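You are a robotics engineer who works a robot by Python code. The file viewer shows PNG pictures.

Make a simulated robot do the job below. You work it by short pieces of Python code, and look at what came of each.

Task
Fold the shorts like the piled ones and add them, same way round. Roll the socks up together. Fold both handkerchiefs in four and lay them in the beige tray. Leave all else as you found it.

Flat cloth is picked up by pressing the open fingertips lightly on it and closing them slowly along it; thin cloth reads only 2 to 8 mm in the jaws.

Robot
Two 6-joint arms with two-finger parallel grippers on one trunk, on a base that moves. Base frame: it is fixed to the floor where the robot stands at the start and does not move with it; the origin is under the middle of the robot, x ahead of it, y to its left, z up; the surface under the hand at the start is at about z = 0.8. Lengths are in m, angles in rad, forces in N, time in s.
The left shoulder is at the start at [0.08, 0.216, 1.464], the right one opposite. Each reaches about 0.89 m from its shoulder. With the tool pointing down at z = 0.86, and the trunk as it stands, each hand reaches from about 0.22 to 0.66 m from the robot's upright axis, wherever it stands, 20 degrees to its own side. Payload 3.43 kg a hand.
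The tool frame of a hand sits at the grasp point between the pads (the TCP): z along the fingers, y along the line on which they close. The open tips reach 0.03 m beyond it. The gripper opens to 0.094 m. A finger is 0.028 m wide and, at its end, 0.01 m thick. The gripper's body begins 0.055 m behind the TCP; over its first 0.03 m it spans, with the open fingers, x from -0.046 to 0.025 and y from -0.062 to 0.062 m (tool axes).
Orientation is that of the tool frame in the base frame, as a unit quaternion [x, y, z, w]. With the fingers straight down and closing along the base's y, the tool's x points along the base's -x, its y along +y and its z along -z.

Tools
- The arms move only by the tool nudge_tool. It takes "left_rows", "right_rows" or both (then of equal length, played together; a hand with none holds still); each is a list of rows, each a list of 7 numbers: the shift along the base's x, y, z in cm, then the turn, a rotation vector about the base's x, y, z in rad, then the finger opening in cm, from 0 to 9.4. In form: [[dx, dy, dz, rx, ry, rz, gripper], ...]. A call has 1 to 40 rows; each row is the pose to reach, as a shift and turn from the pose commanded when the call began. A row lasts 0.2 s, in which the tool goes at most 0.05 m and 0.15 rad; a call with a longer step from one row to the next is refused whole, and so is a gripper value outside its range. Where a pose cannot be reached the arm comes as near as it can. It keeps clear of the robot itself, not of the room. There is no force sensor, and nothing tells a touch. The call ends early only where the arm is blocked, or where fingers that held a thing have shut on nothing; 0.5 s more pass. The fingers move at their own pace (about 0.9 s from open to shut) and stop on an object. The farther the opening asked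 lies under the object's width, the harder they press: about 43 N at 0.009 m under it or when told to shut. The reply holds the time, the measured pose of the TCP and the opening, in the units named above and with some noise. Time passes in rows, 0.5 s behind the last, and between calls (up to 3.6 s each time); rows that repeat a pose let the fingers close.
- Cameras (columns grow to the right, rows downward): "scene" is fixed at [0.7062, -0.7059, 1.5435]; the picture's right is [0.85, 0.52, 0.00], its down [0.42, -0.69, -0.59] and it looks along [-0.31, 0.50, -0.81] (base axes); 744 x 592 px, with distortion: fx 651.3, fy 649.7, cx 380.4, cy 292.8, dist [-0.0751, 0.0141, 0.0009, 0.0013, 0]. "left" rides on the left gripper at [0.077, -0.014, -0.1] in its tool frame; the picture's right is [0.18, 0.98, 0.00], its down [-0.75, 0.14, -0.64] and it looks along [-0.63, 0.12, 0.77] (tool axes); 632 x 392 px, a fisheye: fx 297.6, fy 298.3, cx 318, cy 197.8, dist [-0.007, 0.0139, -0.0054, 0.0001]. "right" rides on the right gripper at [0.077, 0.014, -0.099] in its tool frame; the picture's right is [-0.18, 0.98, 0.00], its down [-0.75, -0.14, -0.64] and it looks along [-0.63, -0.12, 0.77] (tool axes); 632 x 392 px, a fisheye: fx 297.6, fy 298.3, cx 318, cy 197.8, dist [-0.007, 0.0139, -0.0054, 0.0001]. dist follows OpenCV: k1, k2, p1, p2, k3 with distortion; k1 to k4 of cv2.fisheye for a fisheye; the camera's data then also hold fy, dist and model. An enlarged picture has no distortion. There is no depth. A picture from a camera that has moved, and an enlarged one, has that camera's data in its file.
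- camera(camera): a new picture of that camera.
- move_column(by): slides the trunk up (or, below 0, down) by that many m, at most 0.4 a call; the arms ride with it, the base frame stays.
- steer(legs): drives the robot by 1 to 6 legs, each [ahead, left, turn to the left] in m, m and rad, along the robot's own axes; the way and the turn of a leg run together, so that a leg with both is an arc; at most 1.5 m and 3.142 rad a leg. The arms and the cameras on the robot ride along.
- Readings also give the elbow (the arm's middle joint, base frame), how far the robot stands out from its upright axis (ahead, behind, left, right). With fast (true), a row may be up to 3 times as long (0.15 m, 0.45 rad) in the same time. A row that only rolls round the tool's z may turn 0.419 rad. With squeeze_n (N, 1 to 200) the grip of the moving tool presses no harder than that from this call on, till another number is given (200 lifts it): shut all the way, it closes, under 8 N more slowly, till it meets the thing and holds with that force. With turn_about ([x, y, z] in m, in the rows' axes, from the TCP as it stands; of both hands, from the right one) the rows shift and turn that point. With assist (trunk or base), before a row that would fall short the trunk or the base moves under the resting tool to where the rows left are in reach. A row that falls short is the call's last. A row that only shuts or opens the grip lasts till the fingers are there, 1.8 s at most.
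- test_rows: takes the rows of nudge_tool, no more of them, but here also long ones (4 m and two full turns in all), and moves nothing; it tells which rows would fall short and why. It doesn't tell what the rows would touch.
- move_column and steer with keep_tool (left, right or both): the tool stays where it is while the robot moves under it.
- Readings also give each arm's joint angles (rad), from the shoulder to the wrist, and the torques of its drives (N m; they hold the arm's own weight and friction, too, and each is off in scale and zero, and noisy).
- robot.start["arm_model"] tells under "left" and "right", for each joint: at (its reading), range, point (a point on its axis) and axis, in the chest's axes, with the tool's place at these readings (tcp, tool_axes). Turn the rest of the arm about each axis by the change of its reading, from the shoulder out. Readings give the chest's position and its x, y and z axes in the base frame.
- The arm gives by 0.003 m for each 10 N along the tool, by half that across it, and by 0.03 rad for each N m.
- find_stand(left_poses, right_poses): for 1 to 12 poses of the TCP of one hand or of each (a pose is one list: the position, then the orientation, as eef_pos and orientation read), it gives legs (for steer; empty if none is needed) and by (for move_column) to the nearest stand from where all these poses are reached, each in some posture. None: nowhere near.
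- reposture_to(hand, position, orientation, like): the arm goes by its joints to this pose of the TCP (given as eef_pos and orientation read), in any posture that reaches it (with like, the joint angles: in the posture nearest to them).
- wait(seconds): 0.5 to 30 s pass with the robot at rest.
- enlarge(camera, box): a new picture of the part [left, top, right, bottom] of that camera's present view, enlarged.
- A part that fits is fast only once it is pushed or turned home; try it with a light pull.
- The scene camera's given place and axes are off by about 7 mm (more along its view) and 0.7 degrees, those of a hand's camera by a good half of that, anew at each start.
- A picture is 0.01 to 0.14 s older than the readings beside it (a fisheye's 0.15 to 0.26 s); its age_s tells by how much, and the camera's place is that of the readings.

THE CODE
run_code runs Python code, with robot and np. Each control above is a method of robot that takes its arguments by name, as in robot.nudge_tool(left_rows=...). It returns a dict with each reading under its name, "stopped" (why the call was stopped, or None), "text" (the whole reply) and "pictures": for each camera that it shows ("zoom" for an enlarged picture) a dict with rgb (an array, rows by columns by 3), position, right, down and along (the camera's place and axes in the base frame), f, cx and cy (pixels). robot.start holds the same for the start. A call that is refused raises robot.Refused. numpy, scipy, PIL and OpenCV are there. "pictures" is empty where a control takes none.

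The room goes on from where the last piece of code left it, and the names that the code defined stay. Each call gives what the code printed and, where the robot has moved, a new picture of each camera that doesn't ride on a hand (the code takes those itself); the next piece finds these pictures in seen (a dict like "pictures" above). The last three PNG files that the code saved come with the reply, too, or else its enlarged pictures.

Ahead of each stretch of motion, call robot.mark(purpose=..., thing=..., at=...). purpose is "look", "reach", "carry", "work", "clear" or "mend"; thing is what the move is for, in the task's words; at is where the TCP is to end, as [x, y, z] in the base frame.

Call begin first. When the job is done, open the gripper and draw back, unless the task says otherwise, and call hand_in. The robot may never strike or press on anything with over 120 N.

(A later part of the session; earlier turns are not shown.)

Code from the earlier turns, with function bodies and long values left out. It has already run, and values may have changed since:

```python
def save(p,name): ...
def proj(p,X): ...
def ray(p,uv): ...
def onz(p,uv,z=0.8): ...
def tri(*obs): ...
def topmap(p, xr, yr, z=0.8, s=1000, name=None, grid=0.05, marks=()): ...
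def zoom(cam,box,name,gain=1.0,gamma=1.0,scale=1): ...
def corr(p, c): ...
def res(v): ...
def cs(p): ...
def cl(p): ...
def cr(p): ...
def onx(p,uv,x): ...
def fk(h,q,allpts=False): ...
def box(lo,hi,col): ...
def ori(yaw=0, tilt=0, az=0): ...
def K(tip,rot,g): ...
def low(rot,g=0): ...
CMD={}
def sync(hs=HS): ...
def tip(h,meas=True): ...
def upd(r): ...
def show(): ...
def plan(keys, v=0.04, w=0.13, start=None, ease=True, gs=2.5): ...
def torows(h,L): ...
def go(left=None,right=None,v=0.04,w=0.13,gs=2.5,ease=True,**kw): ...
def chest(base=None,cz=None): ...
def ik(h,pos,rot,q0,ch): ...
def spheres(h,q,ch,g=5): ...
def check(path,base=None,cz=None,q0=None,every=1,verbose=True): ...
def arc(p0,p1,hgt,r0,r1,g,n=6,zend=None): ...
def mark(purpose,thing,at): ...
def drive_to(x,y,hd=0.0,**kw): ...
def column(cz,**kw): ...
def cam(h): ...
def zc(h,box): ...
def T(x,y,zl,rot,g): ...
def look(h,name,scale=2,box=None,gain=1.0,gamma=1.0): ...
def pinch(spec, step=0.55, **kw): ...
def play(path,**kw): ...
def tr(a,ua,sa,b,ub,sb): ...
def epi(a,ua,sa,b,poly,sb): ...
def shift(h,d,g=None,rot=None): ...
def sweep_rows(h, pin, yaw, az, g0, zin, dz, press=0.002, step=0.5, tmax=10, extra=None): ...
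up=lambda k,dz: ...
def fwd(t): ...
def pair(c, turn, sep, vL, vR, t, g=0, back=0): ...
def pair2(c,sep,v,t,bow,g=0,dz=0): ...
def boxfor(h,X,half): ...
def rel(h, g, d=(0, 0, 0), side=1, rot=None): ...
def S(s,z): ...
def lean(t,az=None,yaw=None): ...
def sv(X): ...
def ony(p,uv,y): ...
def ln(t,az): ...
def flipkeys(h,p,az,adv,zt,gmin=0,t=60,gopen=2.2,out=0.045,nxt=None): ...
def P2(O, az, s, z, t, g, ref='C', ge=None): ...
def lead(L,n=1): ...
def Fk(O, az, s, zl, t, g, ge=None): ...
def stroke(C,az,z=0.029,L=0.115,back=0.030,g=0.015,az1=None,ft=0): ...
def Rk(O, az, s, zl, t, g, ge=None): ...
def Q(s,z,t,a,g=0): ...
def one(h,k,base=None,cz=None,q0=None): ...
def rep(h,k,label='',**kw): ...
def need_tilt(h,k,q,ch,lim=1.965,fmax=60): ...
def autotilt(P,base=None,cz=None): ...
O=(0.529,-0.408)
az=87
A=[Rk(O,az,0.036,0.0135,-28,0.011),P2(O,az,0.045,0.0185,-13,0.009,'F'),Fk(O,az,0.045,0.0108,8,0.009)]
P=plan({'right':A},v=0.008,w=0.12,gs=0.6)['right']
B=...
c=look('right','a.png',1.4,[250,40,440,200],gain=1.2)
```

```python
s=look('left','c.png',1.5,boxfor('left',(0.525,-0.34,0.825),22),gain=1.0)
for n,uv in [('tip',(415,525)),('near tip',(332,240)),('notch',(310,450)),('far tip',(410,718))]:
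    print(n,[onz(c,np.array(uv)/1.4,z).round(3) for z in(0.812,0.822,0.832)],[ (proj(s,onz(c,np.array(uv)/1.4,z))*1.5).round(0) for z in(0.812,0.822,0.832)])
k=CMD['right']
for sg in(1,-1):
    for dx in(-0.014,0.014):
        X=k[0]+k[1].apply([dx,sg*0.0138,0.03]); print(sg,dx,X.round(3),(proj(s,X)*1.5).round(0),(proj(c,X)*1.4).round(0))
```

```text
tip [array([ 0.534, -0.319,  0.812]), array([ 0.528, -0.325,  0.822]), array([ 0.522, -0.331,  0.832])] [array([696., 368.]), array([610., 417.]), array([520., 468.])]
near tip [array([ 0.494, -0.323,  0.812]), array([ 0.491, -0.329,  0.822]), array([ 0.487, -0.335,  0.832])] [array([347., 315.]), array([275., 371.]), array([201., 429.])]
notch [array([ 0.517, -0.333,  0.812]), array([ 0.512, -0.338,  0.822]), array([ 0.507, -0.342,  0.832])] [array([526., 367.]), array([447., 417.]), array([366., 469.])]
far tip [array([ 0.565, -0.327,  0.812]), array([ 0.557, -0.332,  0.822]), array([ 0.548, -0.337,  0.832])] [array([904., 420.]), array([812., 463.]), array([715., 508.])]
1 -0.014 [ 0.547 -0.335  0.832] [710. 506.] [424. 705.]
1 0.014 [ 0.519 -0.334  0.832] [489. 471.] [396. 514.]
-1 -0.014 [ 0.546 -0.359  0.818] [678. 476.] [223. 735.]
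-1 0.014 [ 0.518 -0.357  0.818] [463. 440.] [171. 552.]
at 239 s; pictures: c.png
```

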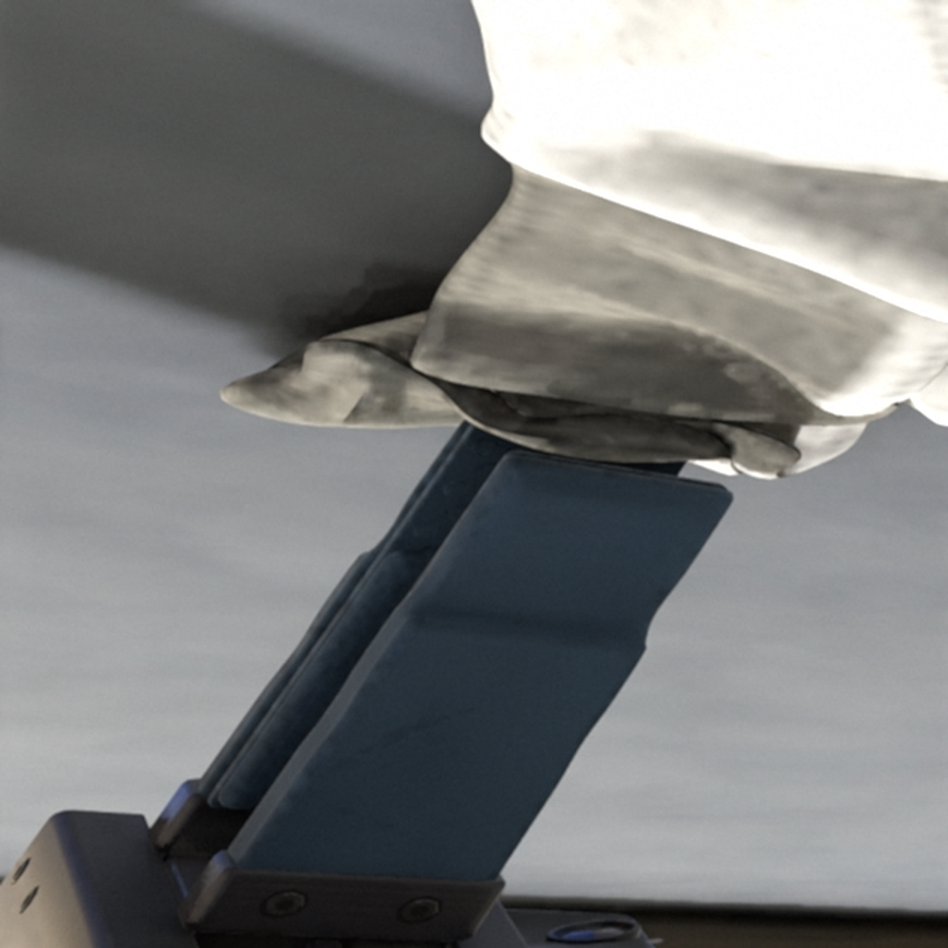

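```python
A=[Rk(O,az,0.048,0.013,-44,0.028),Rk(O,az,0.048,0.013,-45,0.008),P2(O,az,0.0575,0.0185,-20,0.008,'F'),Fk(O,az,0.058,0.0115,8,0.008)]
P=plan({'right':A},v=0.012,w=0.13,gs=0.7)['right']; check({'right':P},every=2)
mark('work','socks',A[-1][0])
print(play({'right':P})); show()
c=look('right','a.png',1.4,[250,40,440,200],gain=1.2); a=look('scene','b.png',1.2,[360,330,460,420]);s=look('left','c.png',1.2,boxfor('left',(0.525,-0.34,0.825),22),gain=1.0)
```

```text
0 | r [ 0.53  0.39  1.23  0.56 -1.89 -0.38] e0.000 wall0.234 sill0.19 tab0.066 | gap 0.422
 2 | r [ 0.59  0.46  1.05  0.68 -1.90 -0.45] e0.000 wall0.235 sill0.19 tab0.051 | gap 0.444
 4 | r [ 0.60  0.48  1.00  0.68 -1.88 -0.48] e0.000 wall0.236 sill0.20 tab0.044 | gap 0.450
 6 | r [ 0.53  0.39  1.23  0.51 -1.87 -0.40] e0.000 wall0.234 sill0.19 tab0.062 | gap 0.421
 8 | r [ 0.43  0.32  1.41  0.29 -1.83 -0.32] e0.000 wall0.233 sill0.21 tab0.079 | gap 0.393
10 | r [ 0.31  0.27  1.51  0.05 -1.79 -0.25] e0.000 wall0.232 sill0.24 tab0.090 | gap 0.370
12 | r [ 0.21  0.24  1.54 -0.14 -1.75 -0.19] e0.000 wall0.230 sill0.26 tab0.086 | gap 0.355
True
left tip [0.5402 0.2498 0.9801] err mm [-0.4  0.4  0.4] rot 0.002 open 0.0493 q [0.154, 0.14, 0.0, 2.185, 0.066, -1.925, -0.813] tau [-0.71, 10.44, 1.11, 7.59, 0.14, 0.52, 0.13]
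right tip [ 0.5309 -0.3539  0.8142] err mm [-0.9  0.2  0.7] rot 0.003 open 0.0076 q [0.201, 0.234, 0.0, 1.548, -0.141, -1.761, -0.183] tau [0.02, 11.17, -0.12, 4.47, -0.32, 0.03, -0.15]
t 241.7 base [0.0251, -0.0117, -0.008] chest [0.0259, -0.0137, 1.3601]
at 242 s; pictures: scene, a.png, b.png, c.png
```

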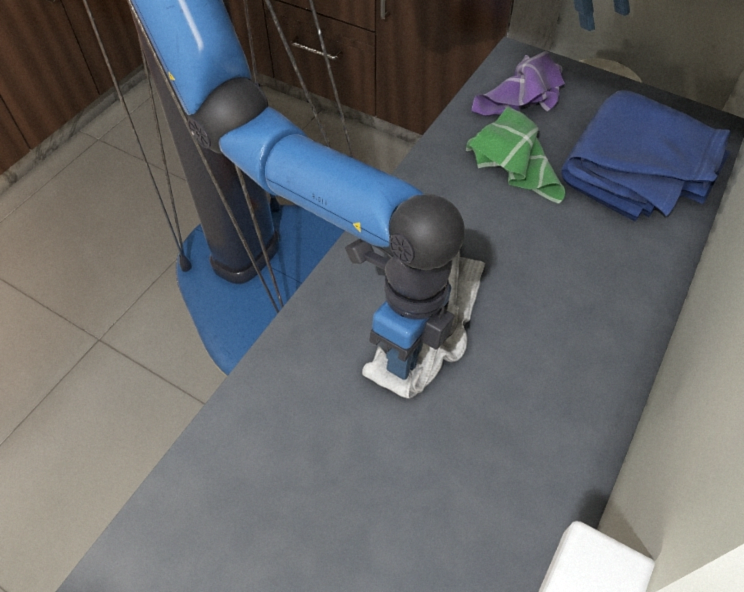

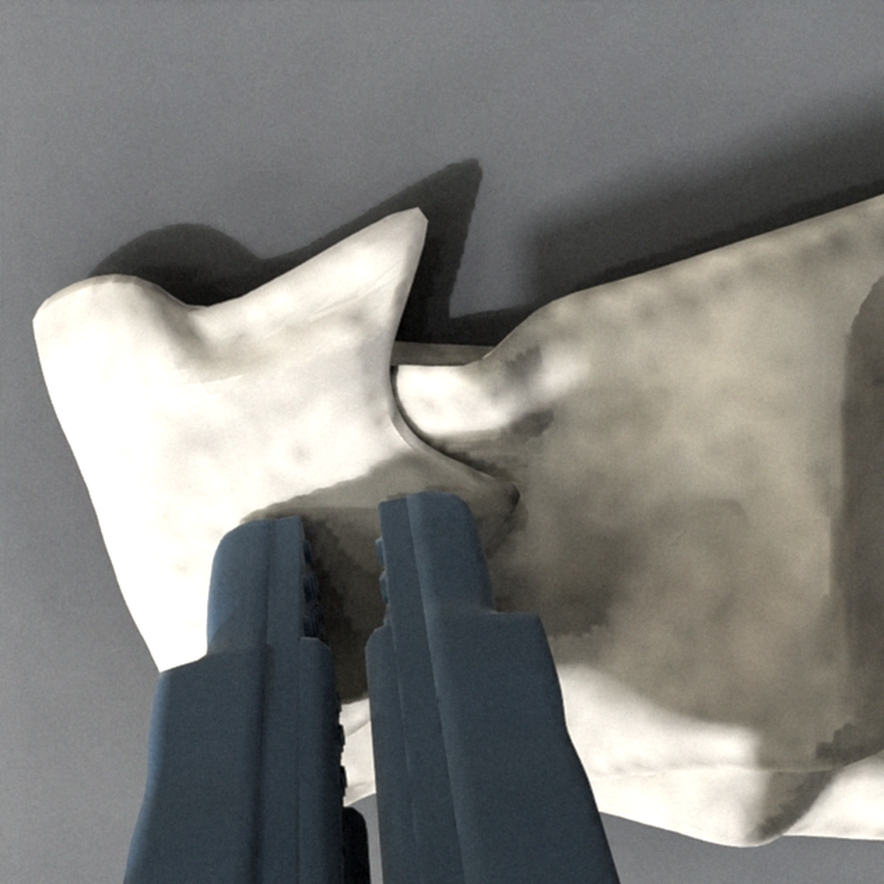

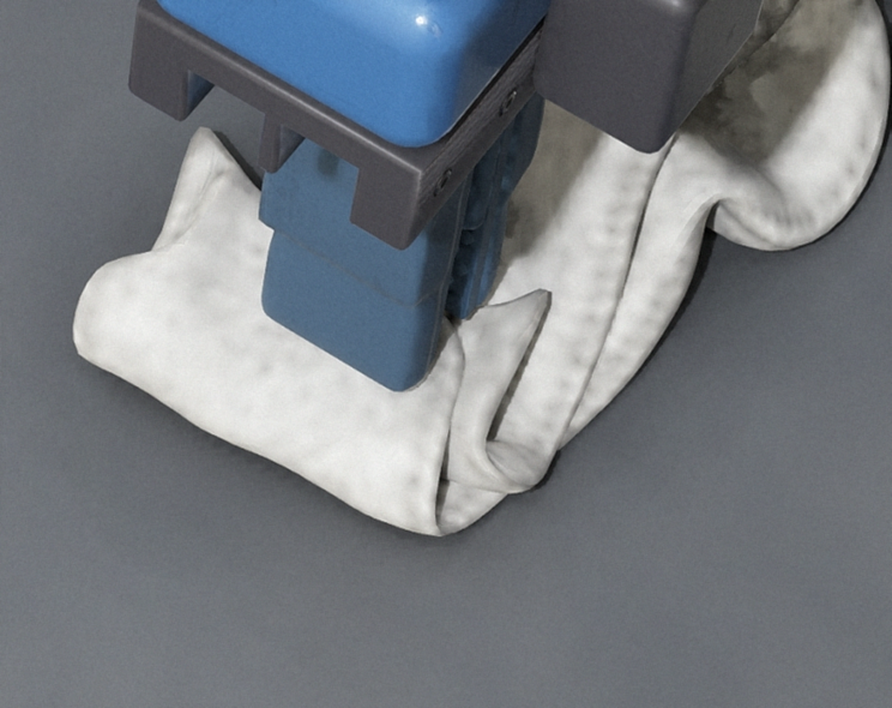

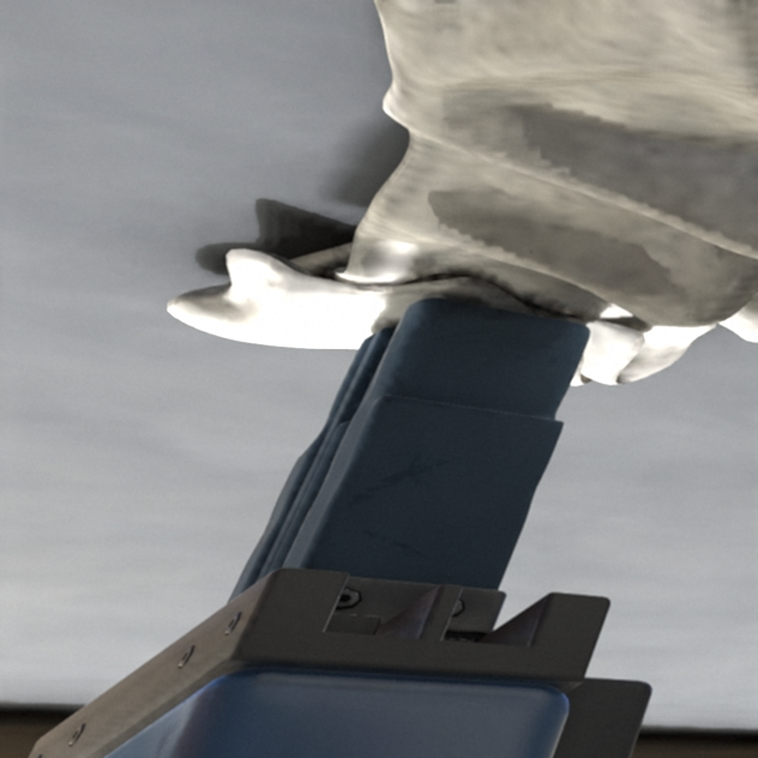

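```python
B=[Fk(O,az,0.058,0.011,t,g) for t,g in [(15,0.012),(22,0.017),(23,0.025),(19,0.033),(12,0.040),(4,0.043),(-4,0.043),(-12,0.043)]]
C=[Fk(O,az,0.058,0.011,t,g,ge) for t,g,ge in [(-13.5,0.038,None),(-15,0.033,None),(-16,0.028,None),(-15,0.023,None),(-12,0.018,None),(-8,0.013,None),(-4,0,0.010),(-2,0,0.010)]]
mark('work','socks',C[-1][0])
print(play({'right':lead(B)+C})); show()
c=look('right','a.png',1.4,[250,40,440,200],gain=1.2); a=look('scene','b.png',1.2,[360,330,460,420]);s=look('left','c.png',1.2,boxfor('left',(0.525,-0.34,0.825),22),gain=1.0)
```

```text
True
left tip [0.5403 0.2496 0.9801] err mm [-0.3  0.2  0.4] rot 0.002 open 0.0493 q [0.154, 0.14, 0.0, 2.185, 0.066, -1.925, -0.813] tau [-0.81, 10.44, 1.13, 7.38, 0.11, 0.53, 0.08]
right tip [ 0.5309 -0.3549  0.8113] err mm [-0.9  0.2  0.5] rot 0.002 open 0.0067 q [0.293, 0.257, 0.0, 1.517, 0.035, -1.78, -0.241] tau [-0.21, 10.89, -0.22, 4.61, -0.03, 0.12, -0.12]
t 245.2 base [0.0251, -0.0117, -0.008] chest [0.0261, -0.0139, 1.3601]
at 246 s; pictures: scene, a.png, b.png, c.png
```

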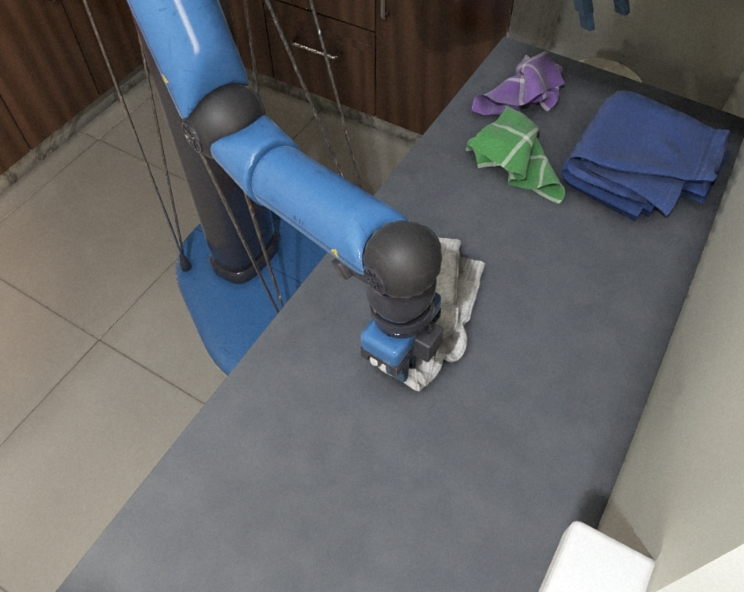

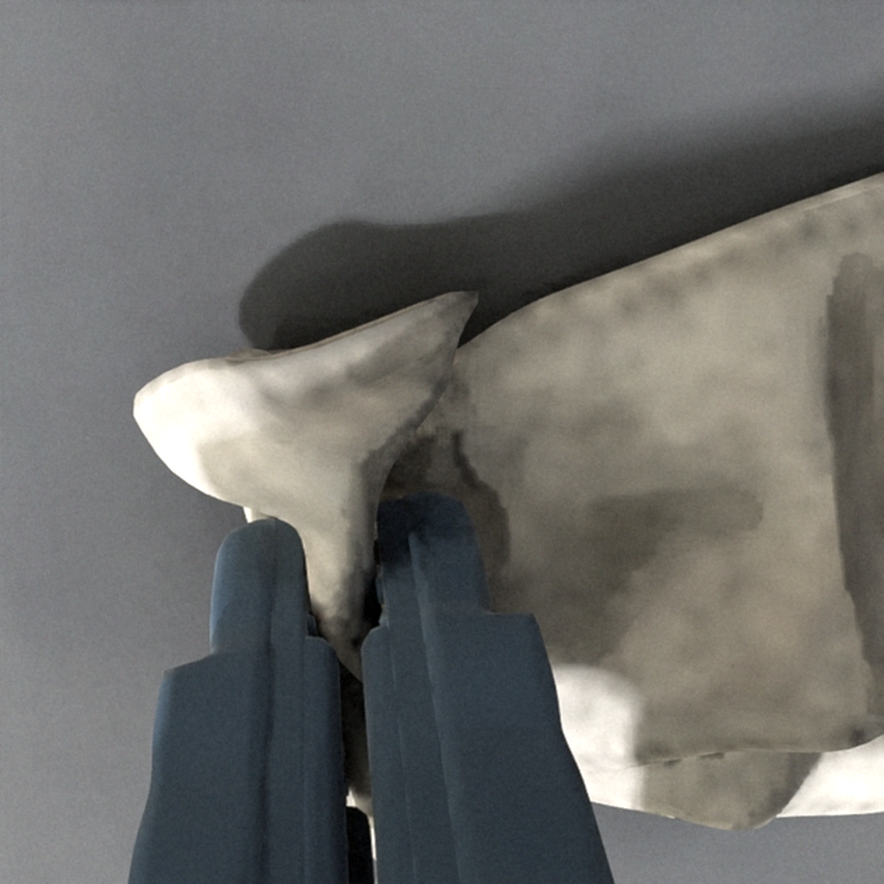

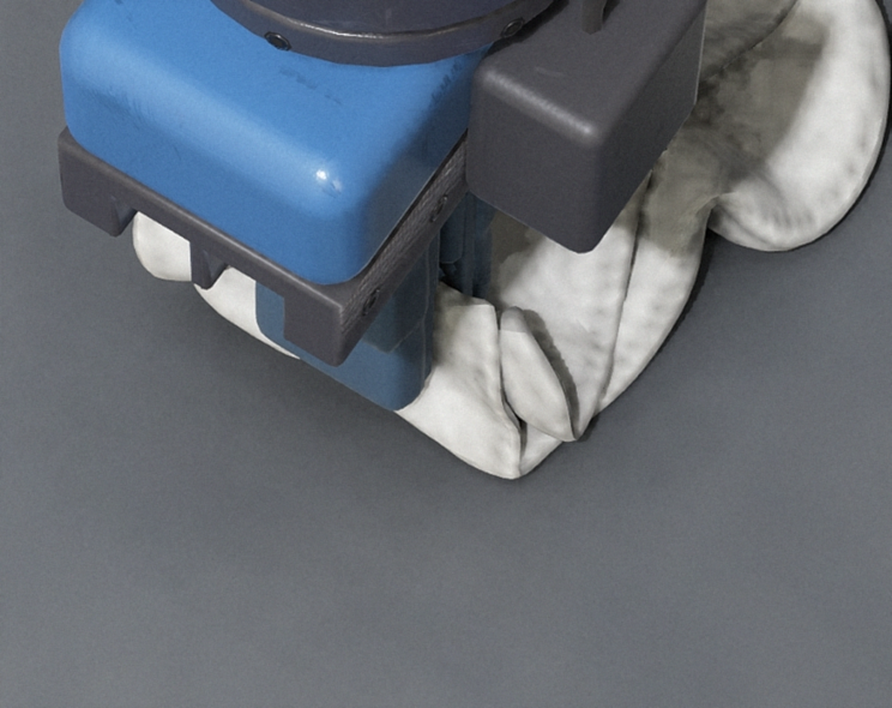

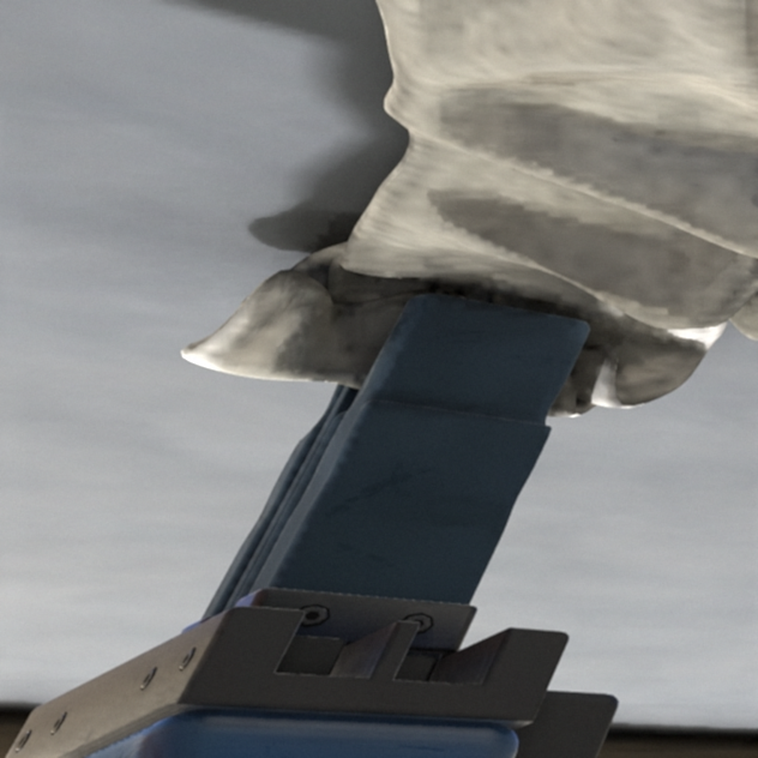

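```python
A=[P2(O,az,0.059,0.034,24,0),P2(O,az,0.083,0.028,52,0),P2(O,az,0.081,0.021,52,0)]
P=plan({'right':A},v=0.018)['right']
mark('work','socks',A[-1][0])
print(play({'right':P})); show()
c=look('right','a.png',1.4,[250,30,440,190],gain=1.2); a=look('scene','b.png',1.2,[360,315,470,415]);
```

```text
True
left tip [0.5404 0.2494 0.9801] err mm [-0.2 -0.   0.4] rot 0.002 open 0.0493 q [0.154, 0.14, 0.0, 2.185, 0.066, -1.925, -0.813] tau [-0.96, 10.7, 1.06, 7.35, 0.13, 0.48, 0.11]
right tip [ 0.5322 -0.3273  0.8219] err mm [-1.  -0.2  0.9] rot 0.002 open 0.0066 q [-0.208, 0.269, 0.0, 1.248, -0.887, -1.737, 0.201] tau [0.55, 10.63, -0.12, 4.77, -1.03, -0.08, -0.2]
t 247.8 base [0.0251, -0.0117, -0.008] chest [0.0262, -0.0142, 1.3601]
at 249 s; pictures: scene, a.png, b.png
```

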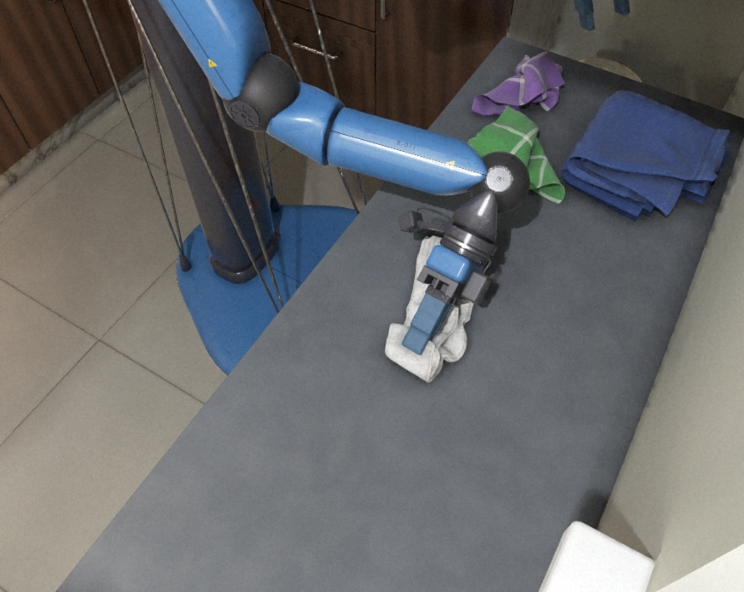

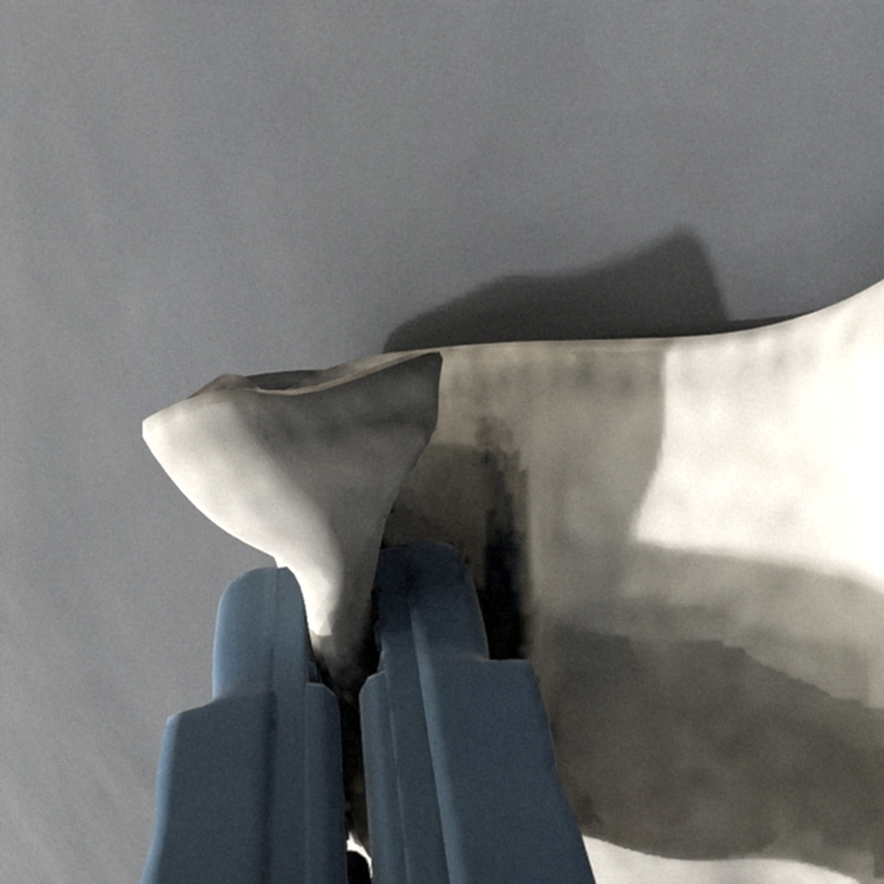

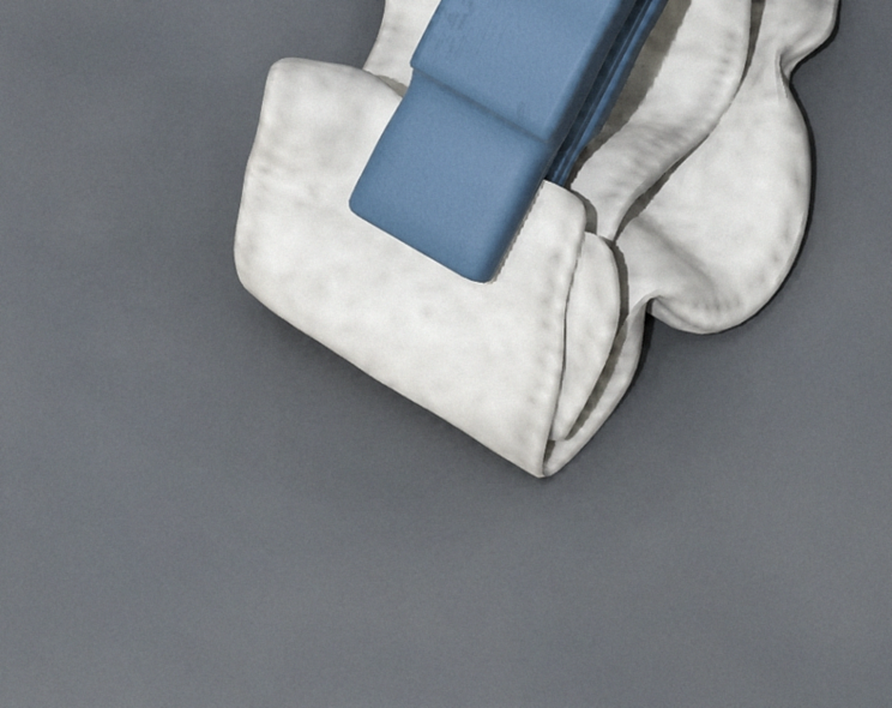

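```python
B=[P2(O,az,s_,z,t,g,'R',ge) for s_,t,g,ge,z in [(0.082,44,0,0.007,0.024),(0.085,36,0,0.007,0.023),(0.086,28,0.009,None,0.022),(0.086,20,0.012,None,0.021),(0.086,12,0.016,None,0.020),(0.086,4,0.021,None,0.0195),(0.086,-4,0.026,None,0.020),(0.086,-12,0.030,None,0.022),(0.086,-20,0.033,None,0.024),(0.086,-28,0.033,None,0.026)]]
mark('work','socks',B[-1][0])
print(play({'right':lead(B)})); show()
c=look('right','a.png',1.4,[230,20,440,200],gain=1.2); s=look('left','b.png',1.2,boxfor('left',(0.53,-0.31,0.825),24),gain=1.0); topmap(cam('right'),(0.46,0.61),(-0.39,-0.22),0.820,6000,'c.png',0.01);
```

```text
True
left tip [0.5405 0.249  0.9802] err mm [-0.1 -0.4  0.5] rot 0.002 open 0.0493 q [0.154, 0.14, 0.0, 2.185, 0.066, -1.925, -0.813] tau [-1.02, 10.36, 0.8, 7.26, -0.06, 0.51, 0.12]
right tip [ 0.533  -0.3078  0.8343] err mm [-1.3 -0.3  0.6] rot 0.006 open 0.0331 q [0.408, 0.3, 0.0, 1.44, 0.48, -1.888, -0.25] tau [-0.3, 11.19, -0.16, 4.99, 0.47, -0.04, -0.14]
t 251.3 base [0.0251, -0.0117, -0.008] chest [0.0263, -0.0147, 1.36]
at 251 s; pictures: scene, a.png, b.png, c.png
```

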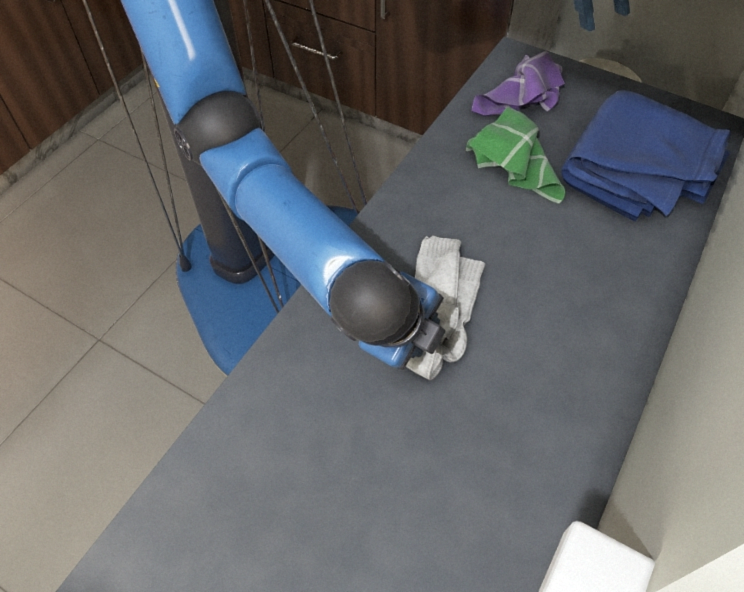

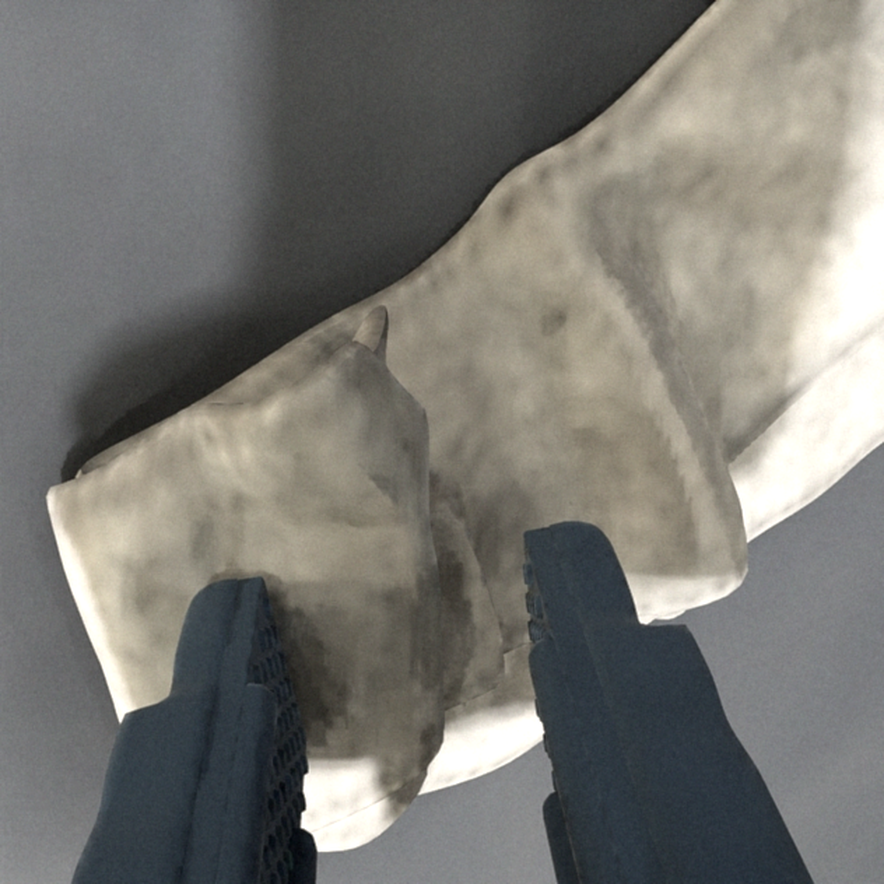

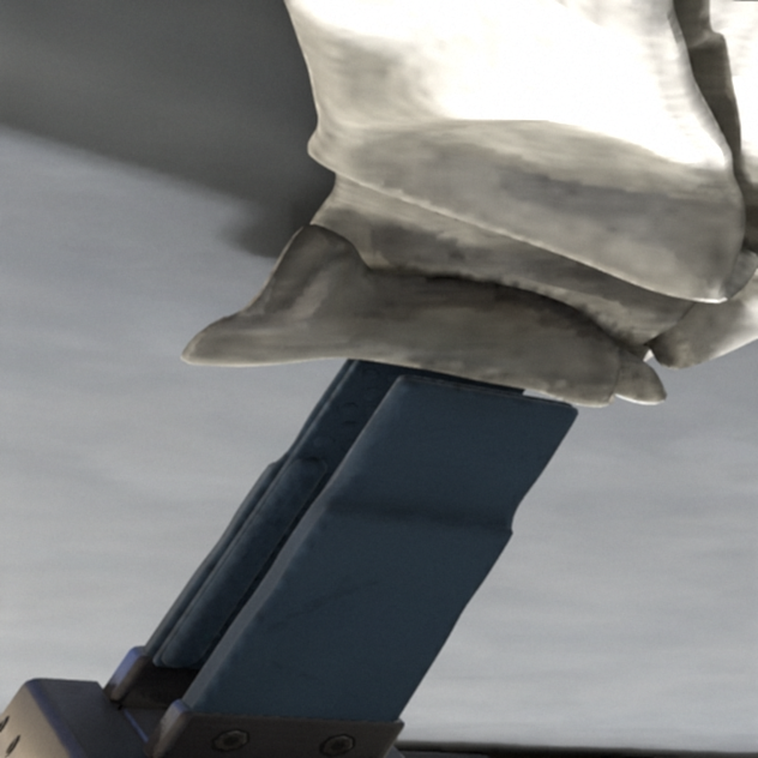

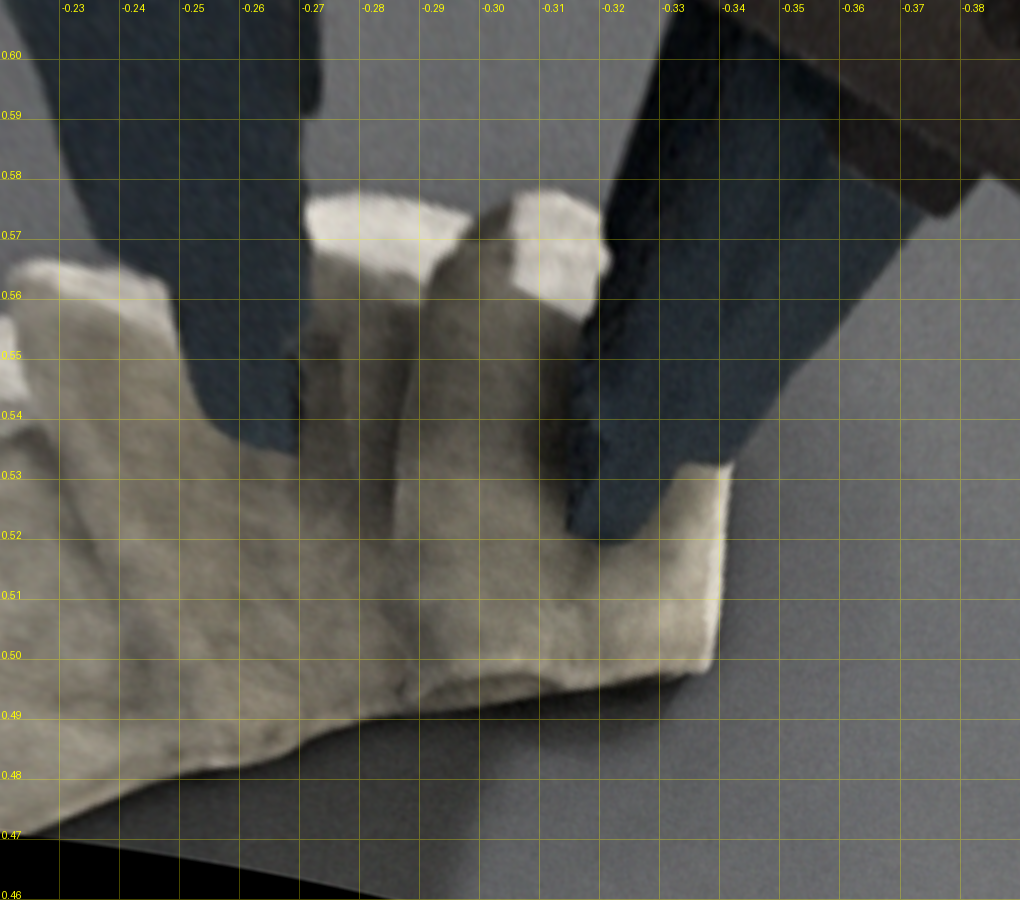

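```python
for n,u1,u2 in [('near tip',(385,308),(310,226)),('near corner',(355,343),(185,355)),('near corner b',(355,343),(240,312)),('far',(435,755),(608,403)),('rear near',(50,488),(185,355))]:
    print(n,tr(c,u1,1.4,s,u2,1.2))
c=look('right','a.png',1.5,[290,60,370,140],gain=1.6); a=look('scene','b.png',1.2,[400,335,470,395],gain=1.1)
```

```text
near tip (array([ 0.497 , -0.2814,  0.8106]), np.float64(0.0006))
near corner (array([ 0.4919, -0.299 ,  0.8372]), np.float64(0.0013))
near corner b (array([ 0.4952, -0.2946,  0.8273]), np.float64(0.0013))
far (array([ 0.5567, -0.2993,  0.8329]), np.float64(0.0))
rear near (array([ 0.4974, -0.3374,  0.8223]), np.float64(0.0))
at 251 s; pictures: a.png, b.png
```

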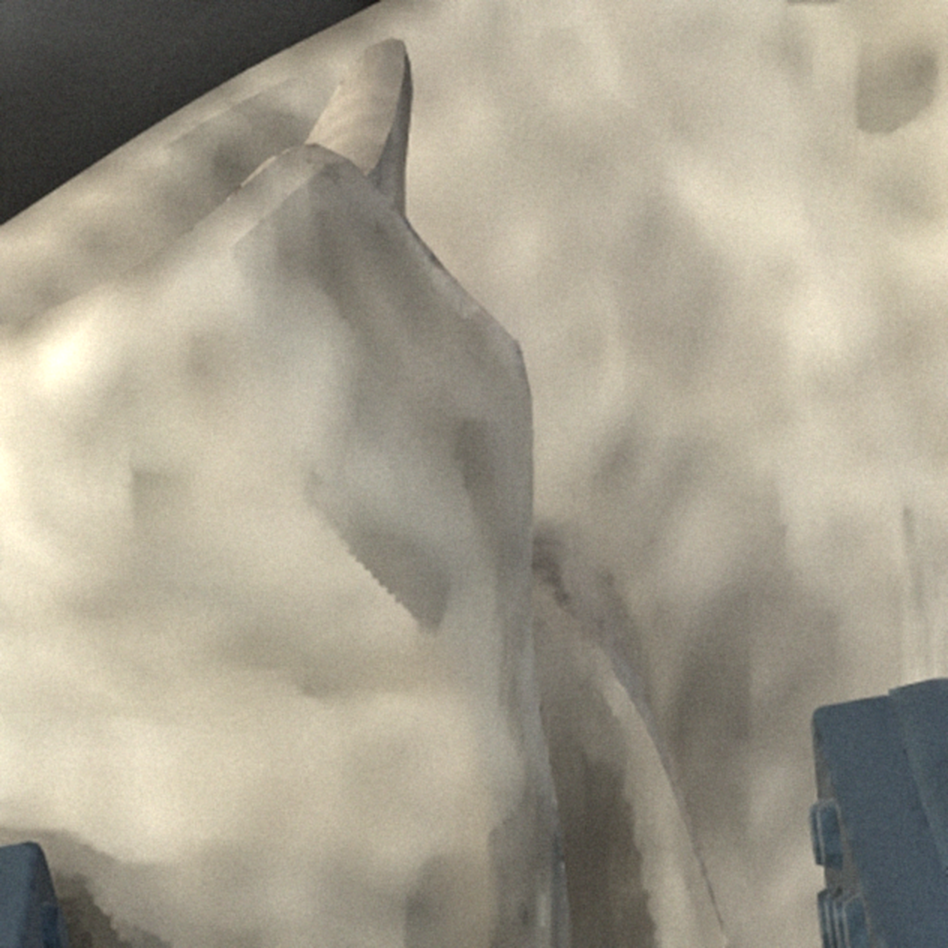

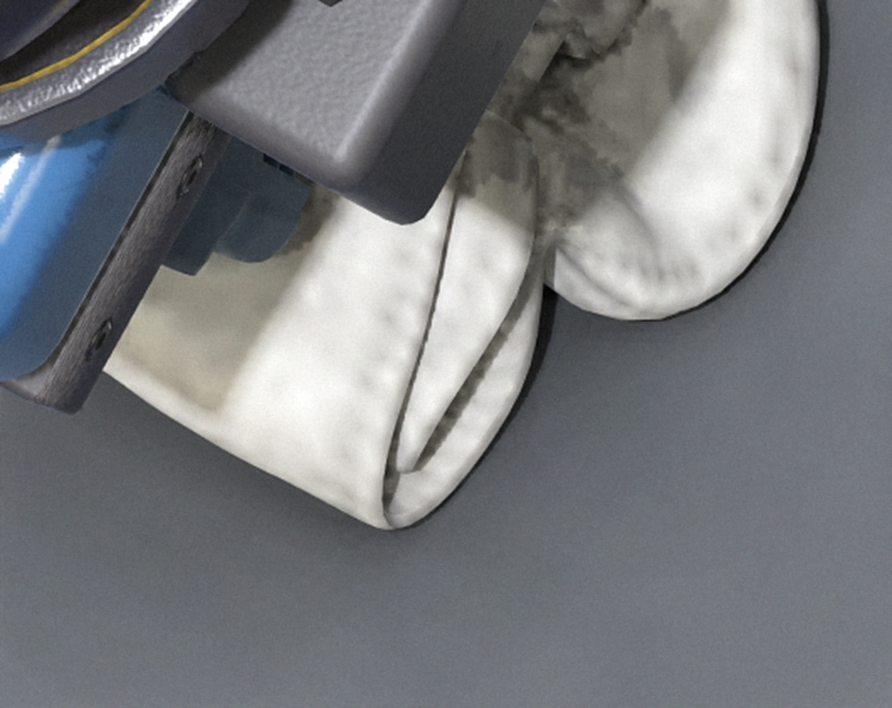

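```python
A=[Rk(O,az,0.100,0.021,-28,0.033),Rk(O,88,0.148,0.0235,-24,0.033)]
P=plan({'right':A},v=0.014)['right']
mark('work','socks',A[-1][0])
print(play({'right':P})); show()
c=look('right','a.png',1.4,[210,20,440,210],gain=1.2); s=look('left','b.png',1.2,boxfor('left',(0.53,-0.27,0.825),27),gain=1.0); a=look('scene','c.png',1.2,[385,290,490,390],gain=1.1)
```

```text
True
left tip [0.5403 0.2495 0.9801] err mm [-0.3  0.1  0.4] rot 0.002 open 0.0493 q [0.154, 0.14, 0.0, 2.185, 0.066, -1.925, -0.813] tau [-0.83, 10.46, 1.23, 7.59, 0.12, 0.53, 0.11]
right tip [ 0.5339 -0.2452  0.8349] err mm [-0.8 -0.2  0.6] rot 0.003 open 0.0331 q [0.246, 0.243, 0.0, 1.546, 0.428, -1.861, -0.108] tau [0.52, 11.3, -0.08, 4.46, 0.6, -0.03, -0.18]
t 252.9 base [0.0251, -0.0117, -0.008] chest [0.0261, -0.0141, 1.3601]
at 253 s; pictures: scene, a.png, b.png, c.png
```

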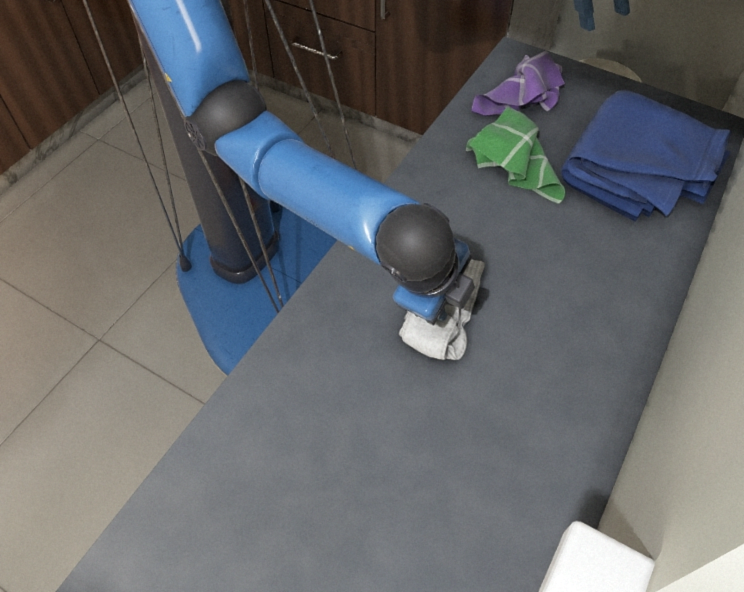

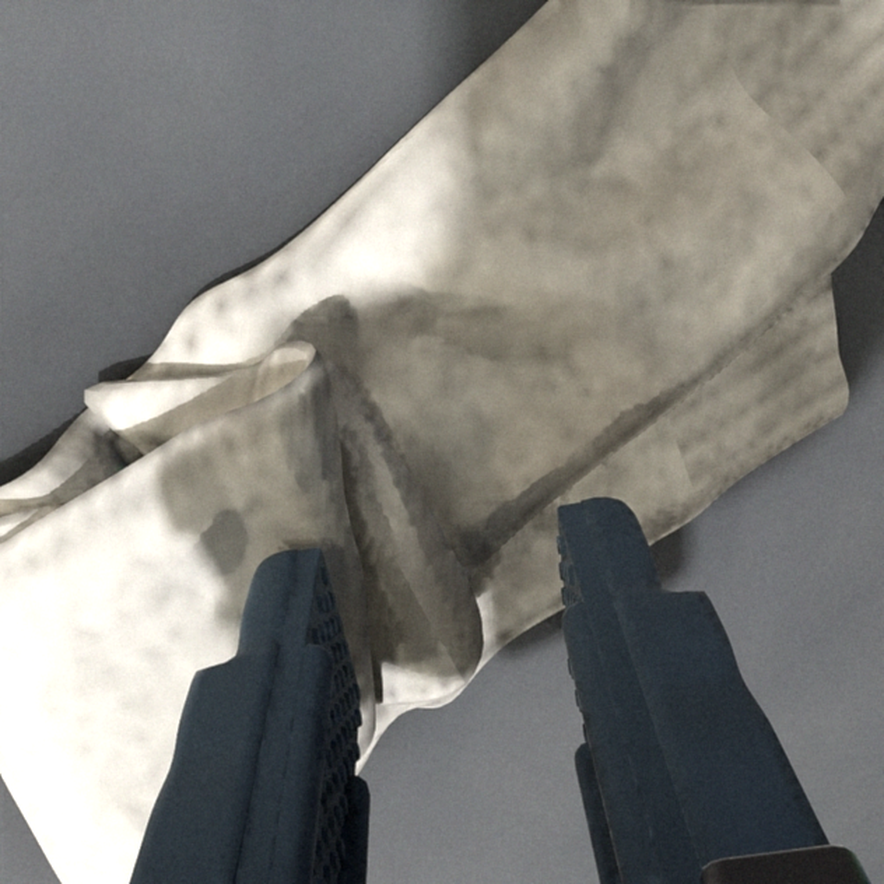

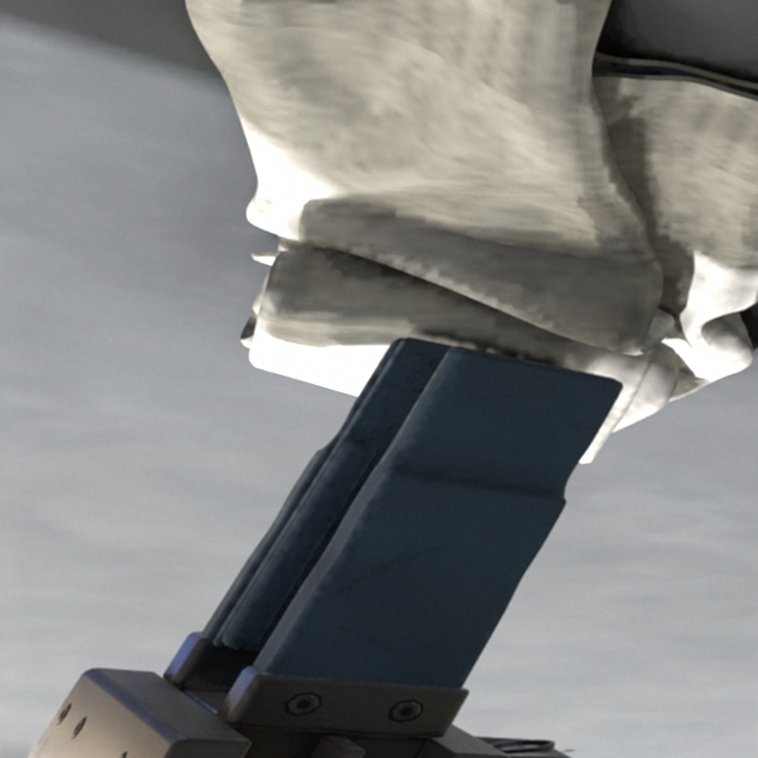

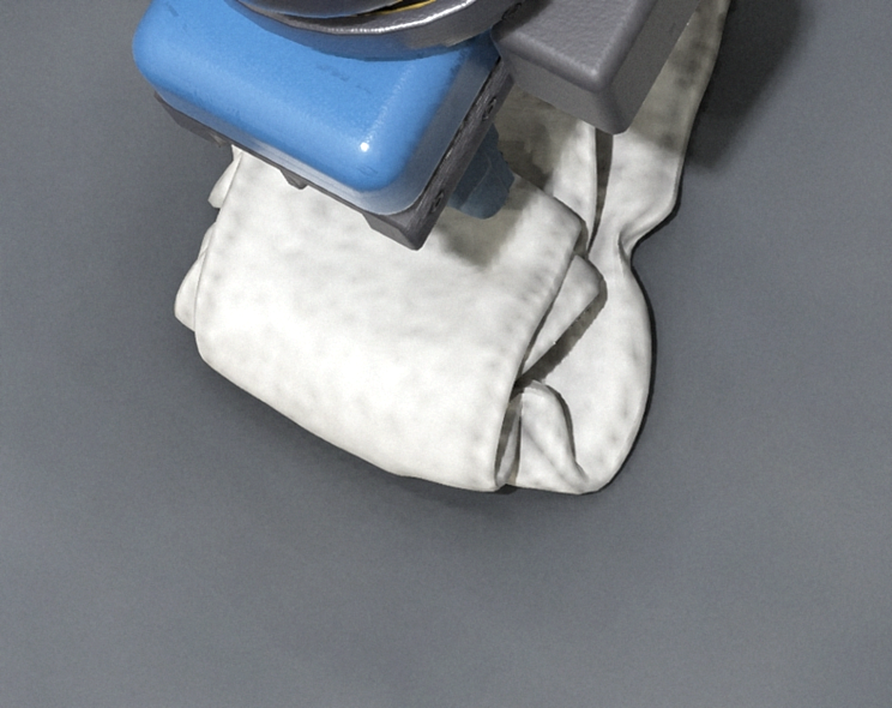

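```python
c=look('right','a.png',1.5,[150,20,420,230],gain=1.0); topmap(cam('right'),(0.44,0.61),(-0.35,-0.15),0.818,5000,'b.png',0.01); topmap(zc('scene',[380,270,500,390]),(0.44,0.61),(-0.35,-0.15),0.812,5000,'c.png',0.01);
```

```text
at 253 s; pictures: a.png, b.png, c.png
```

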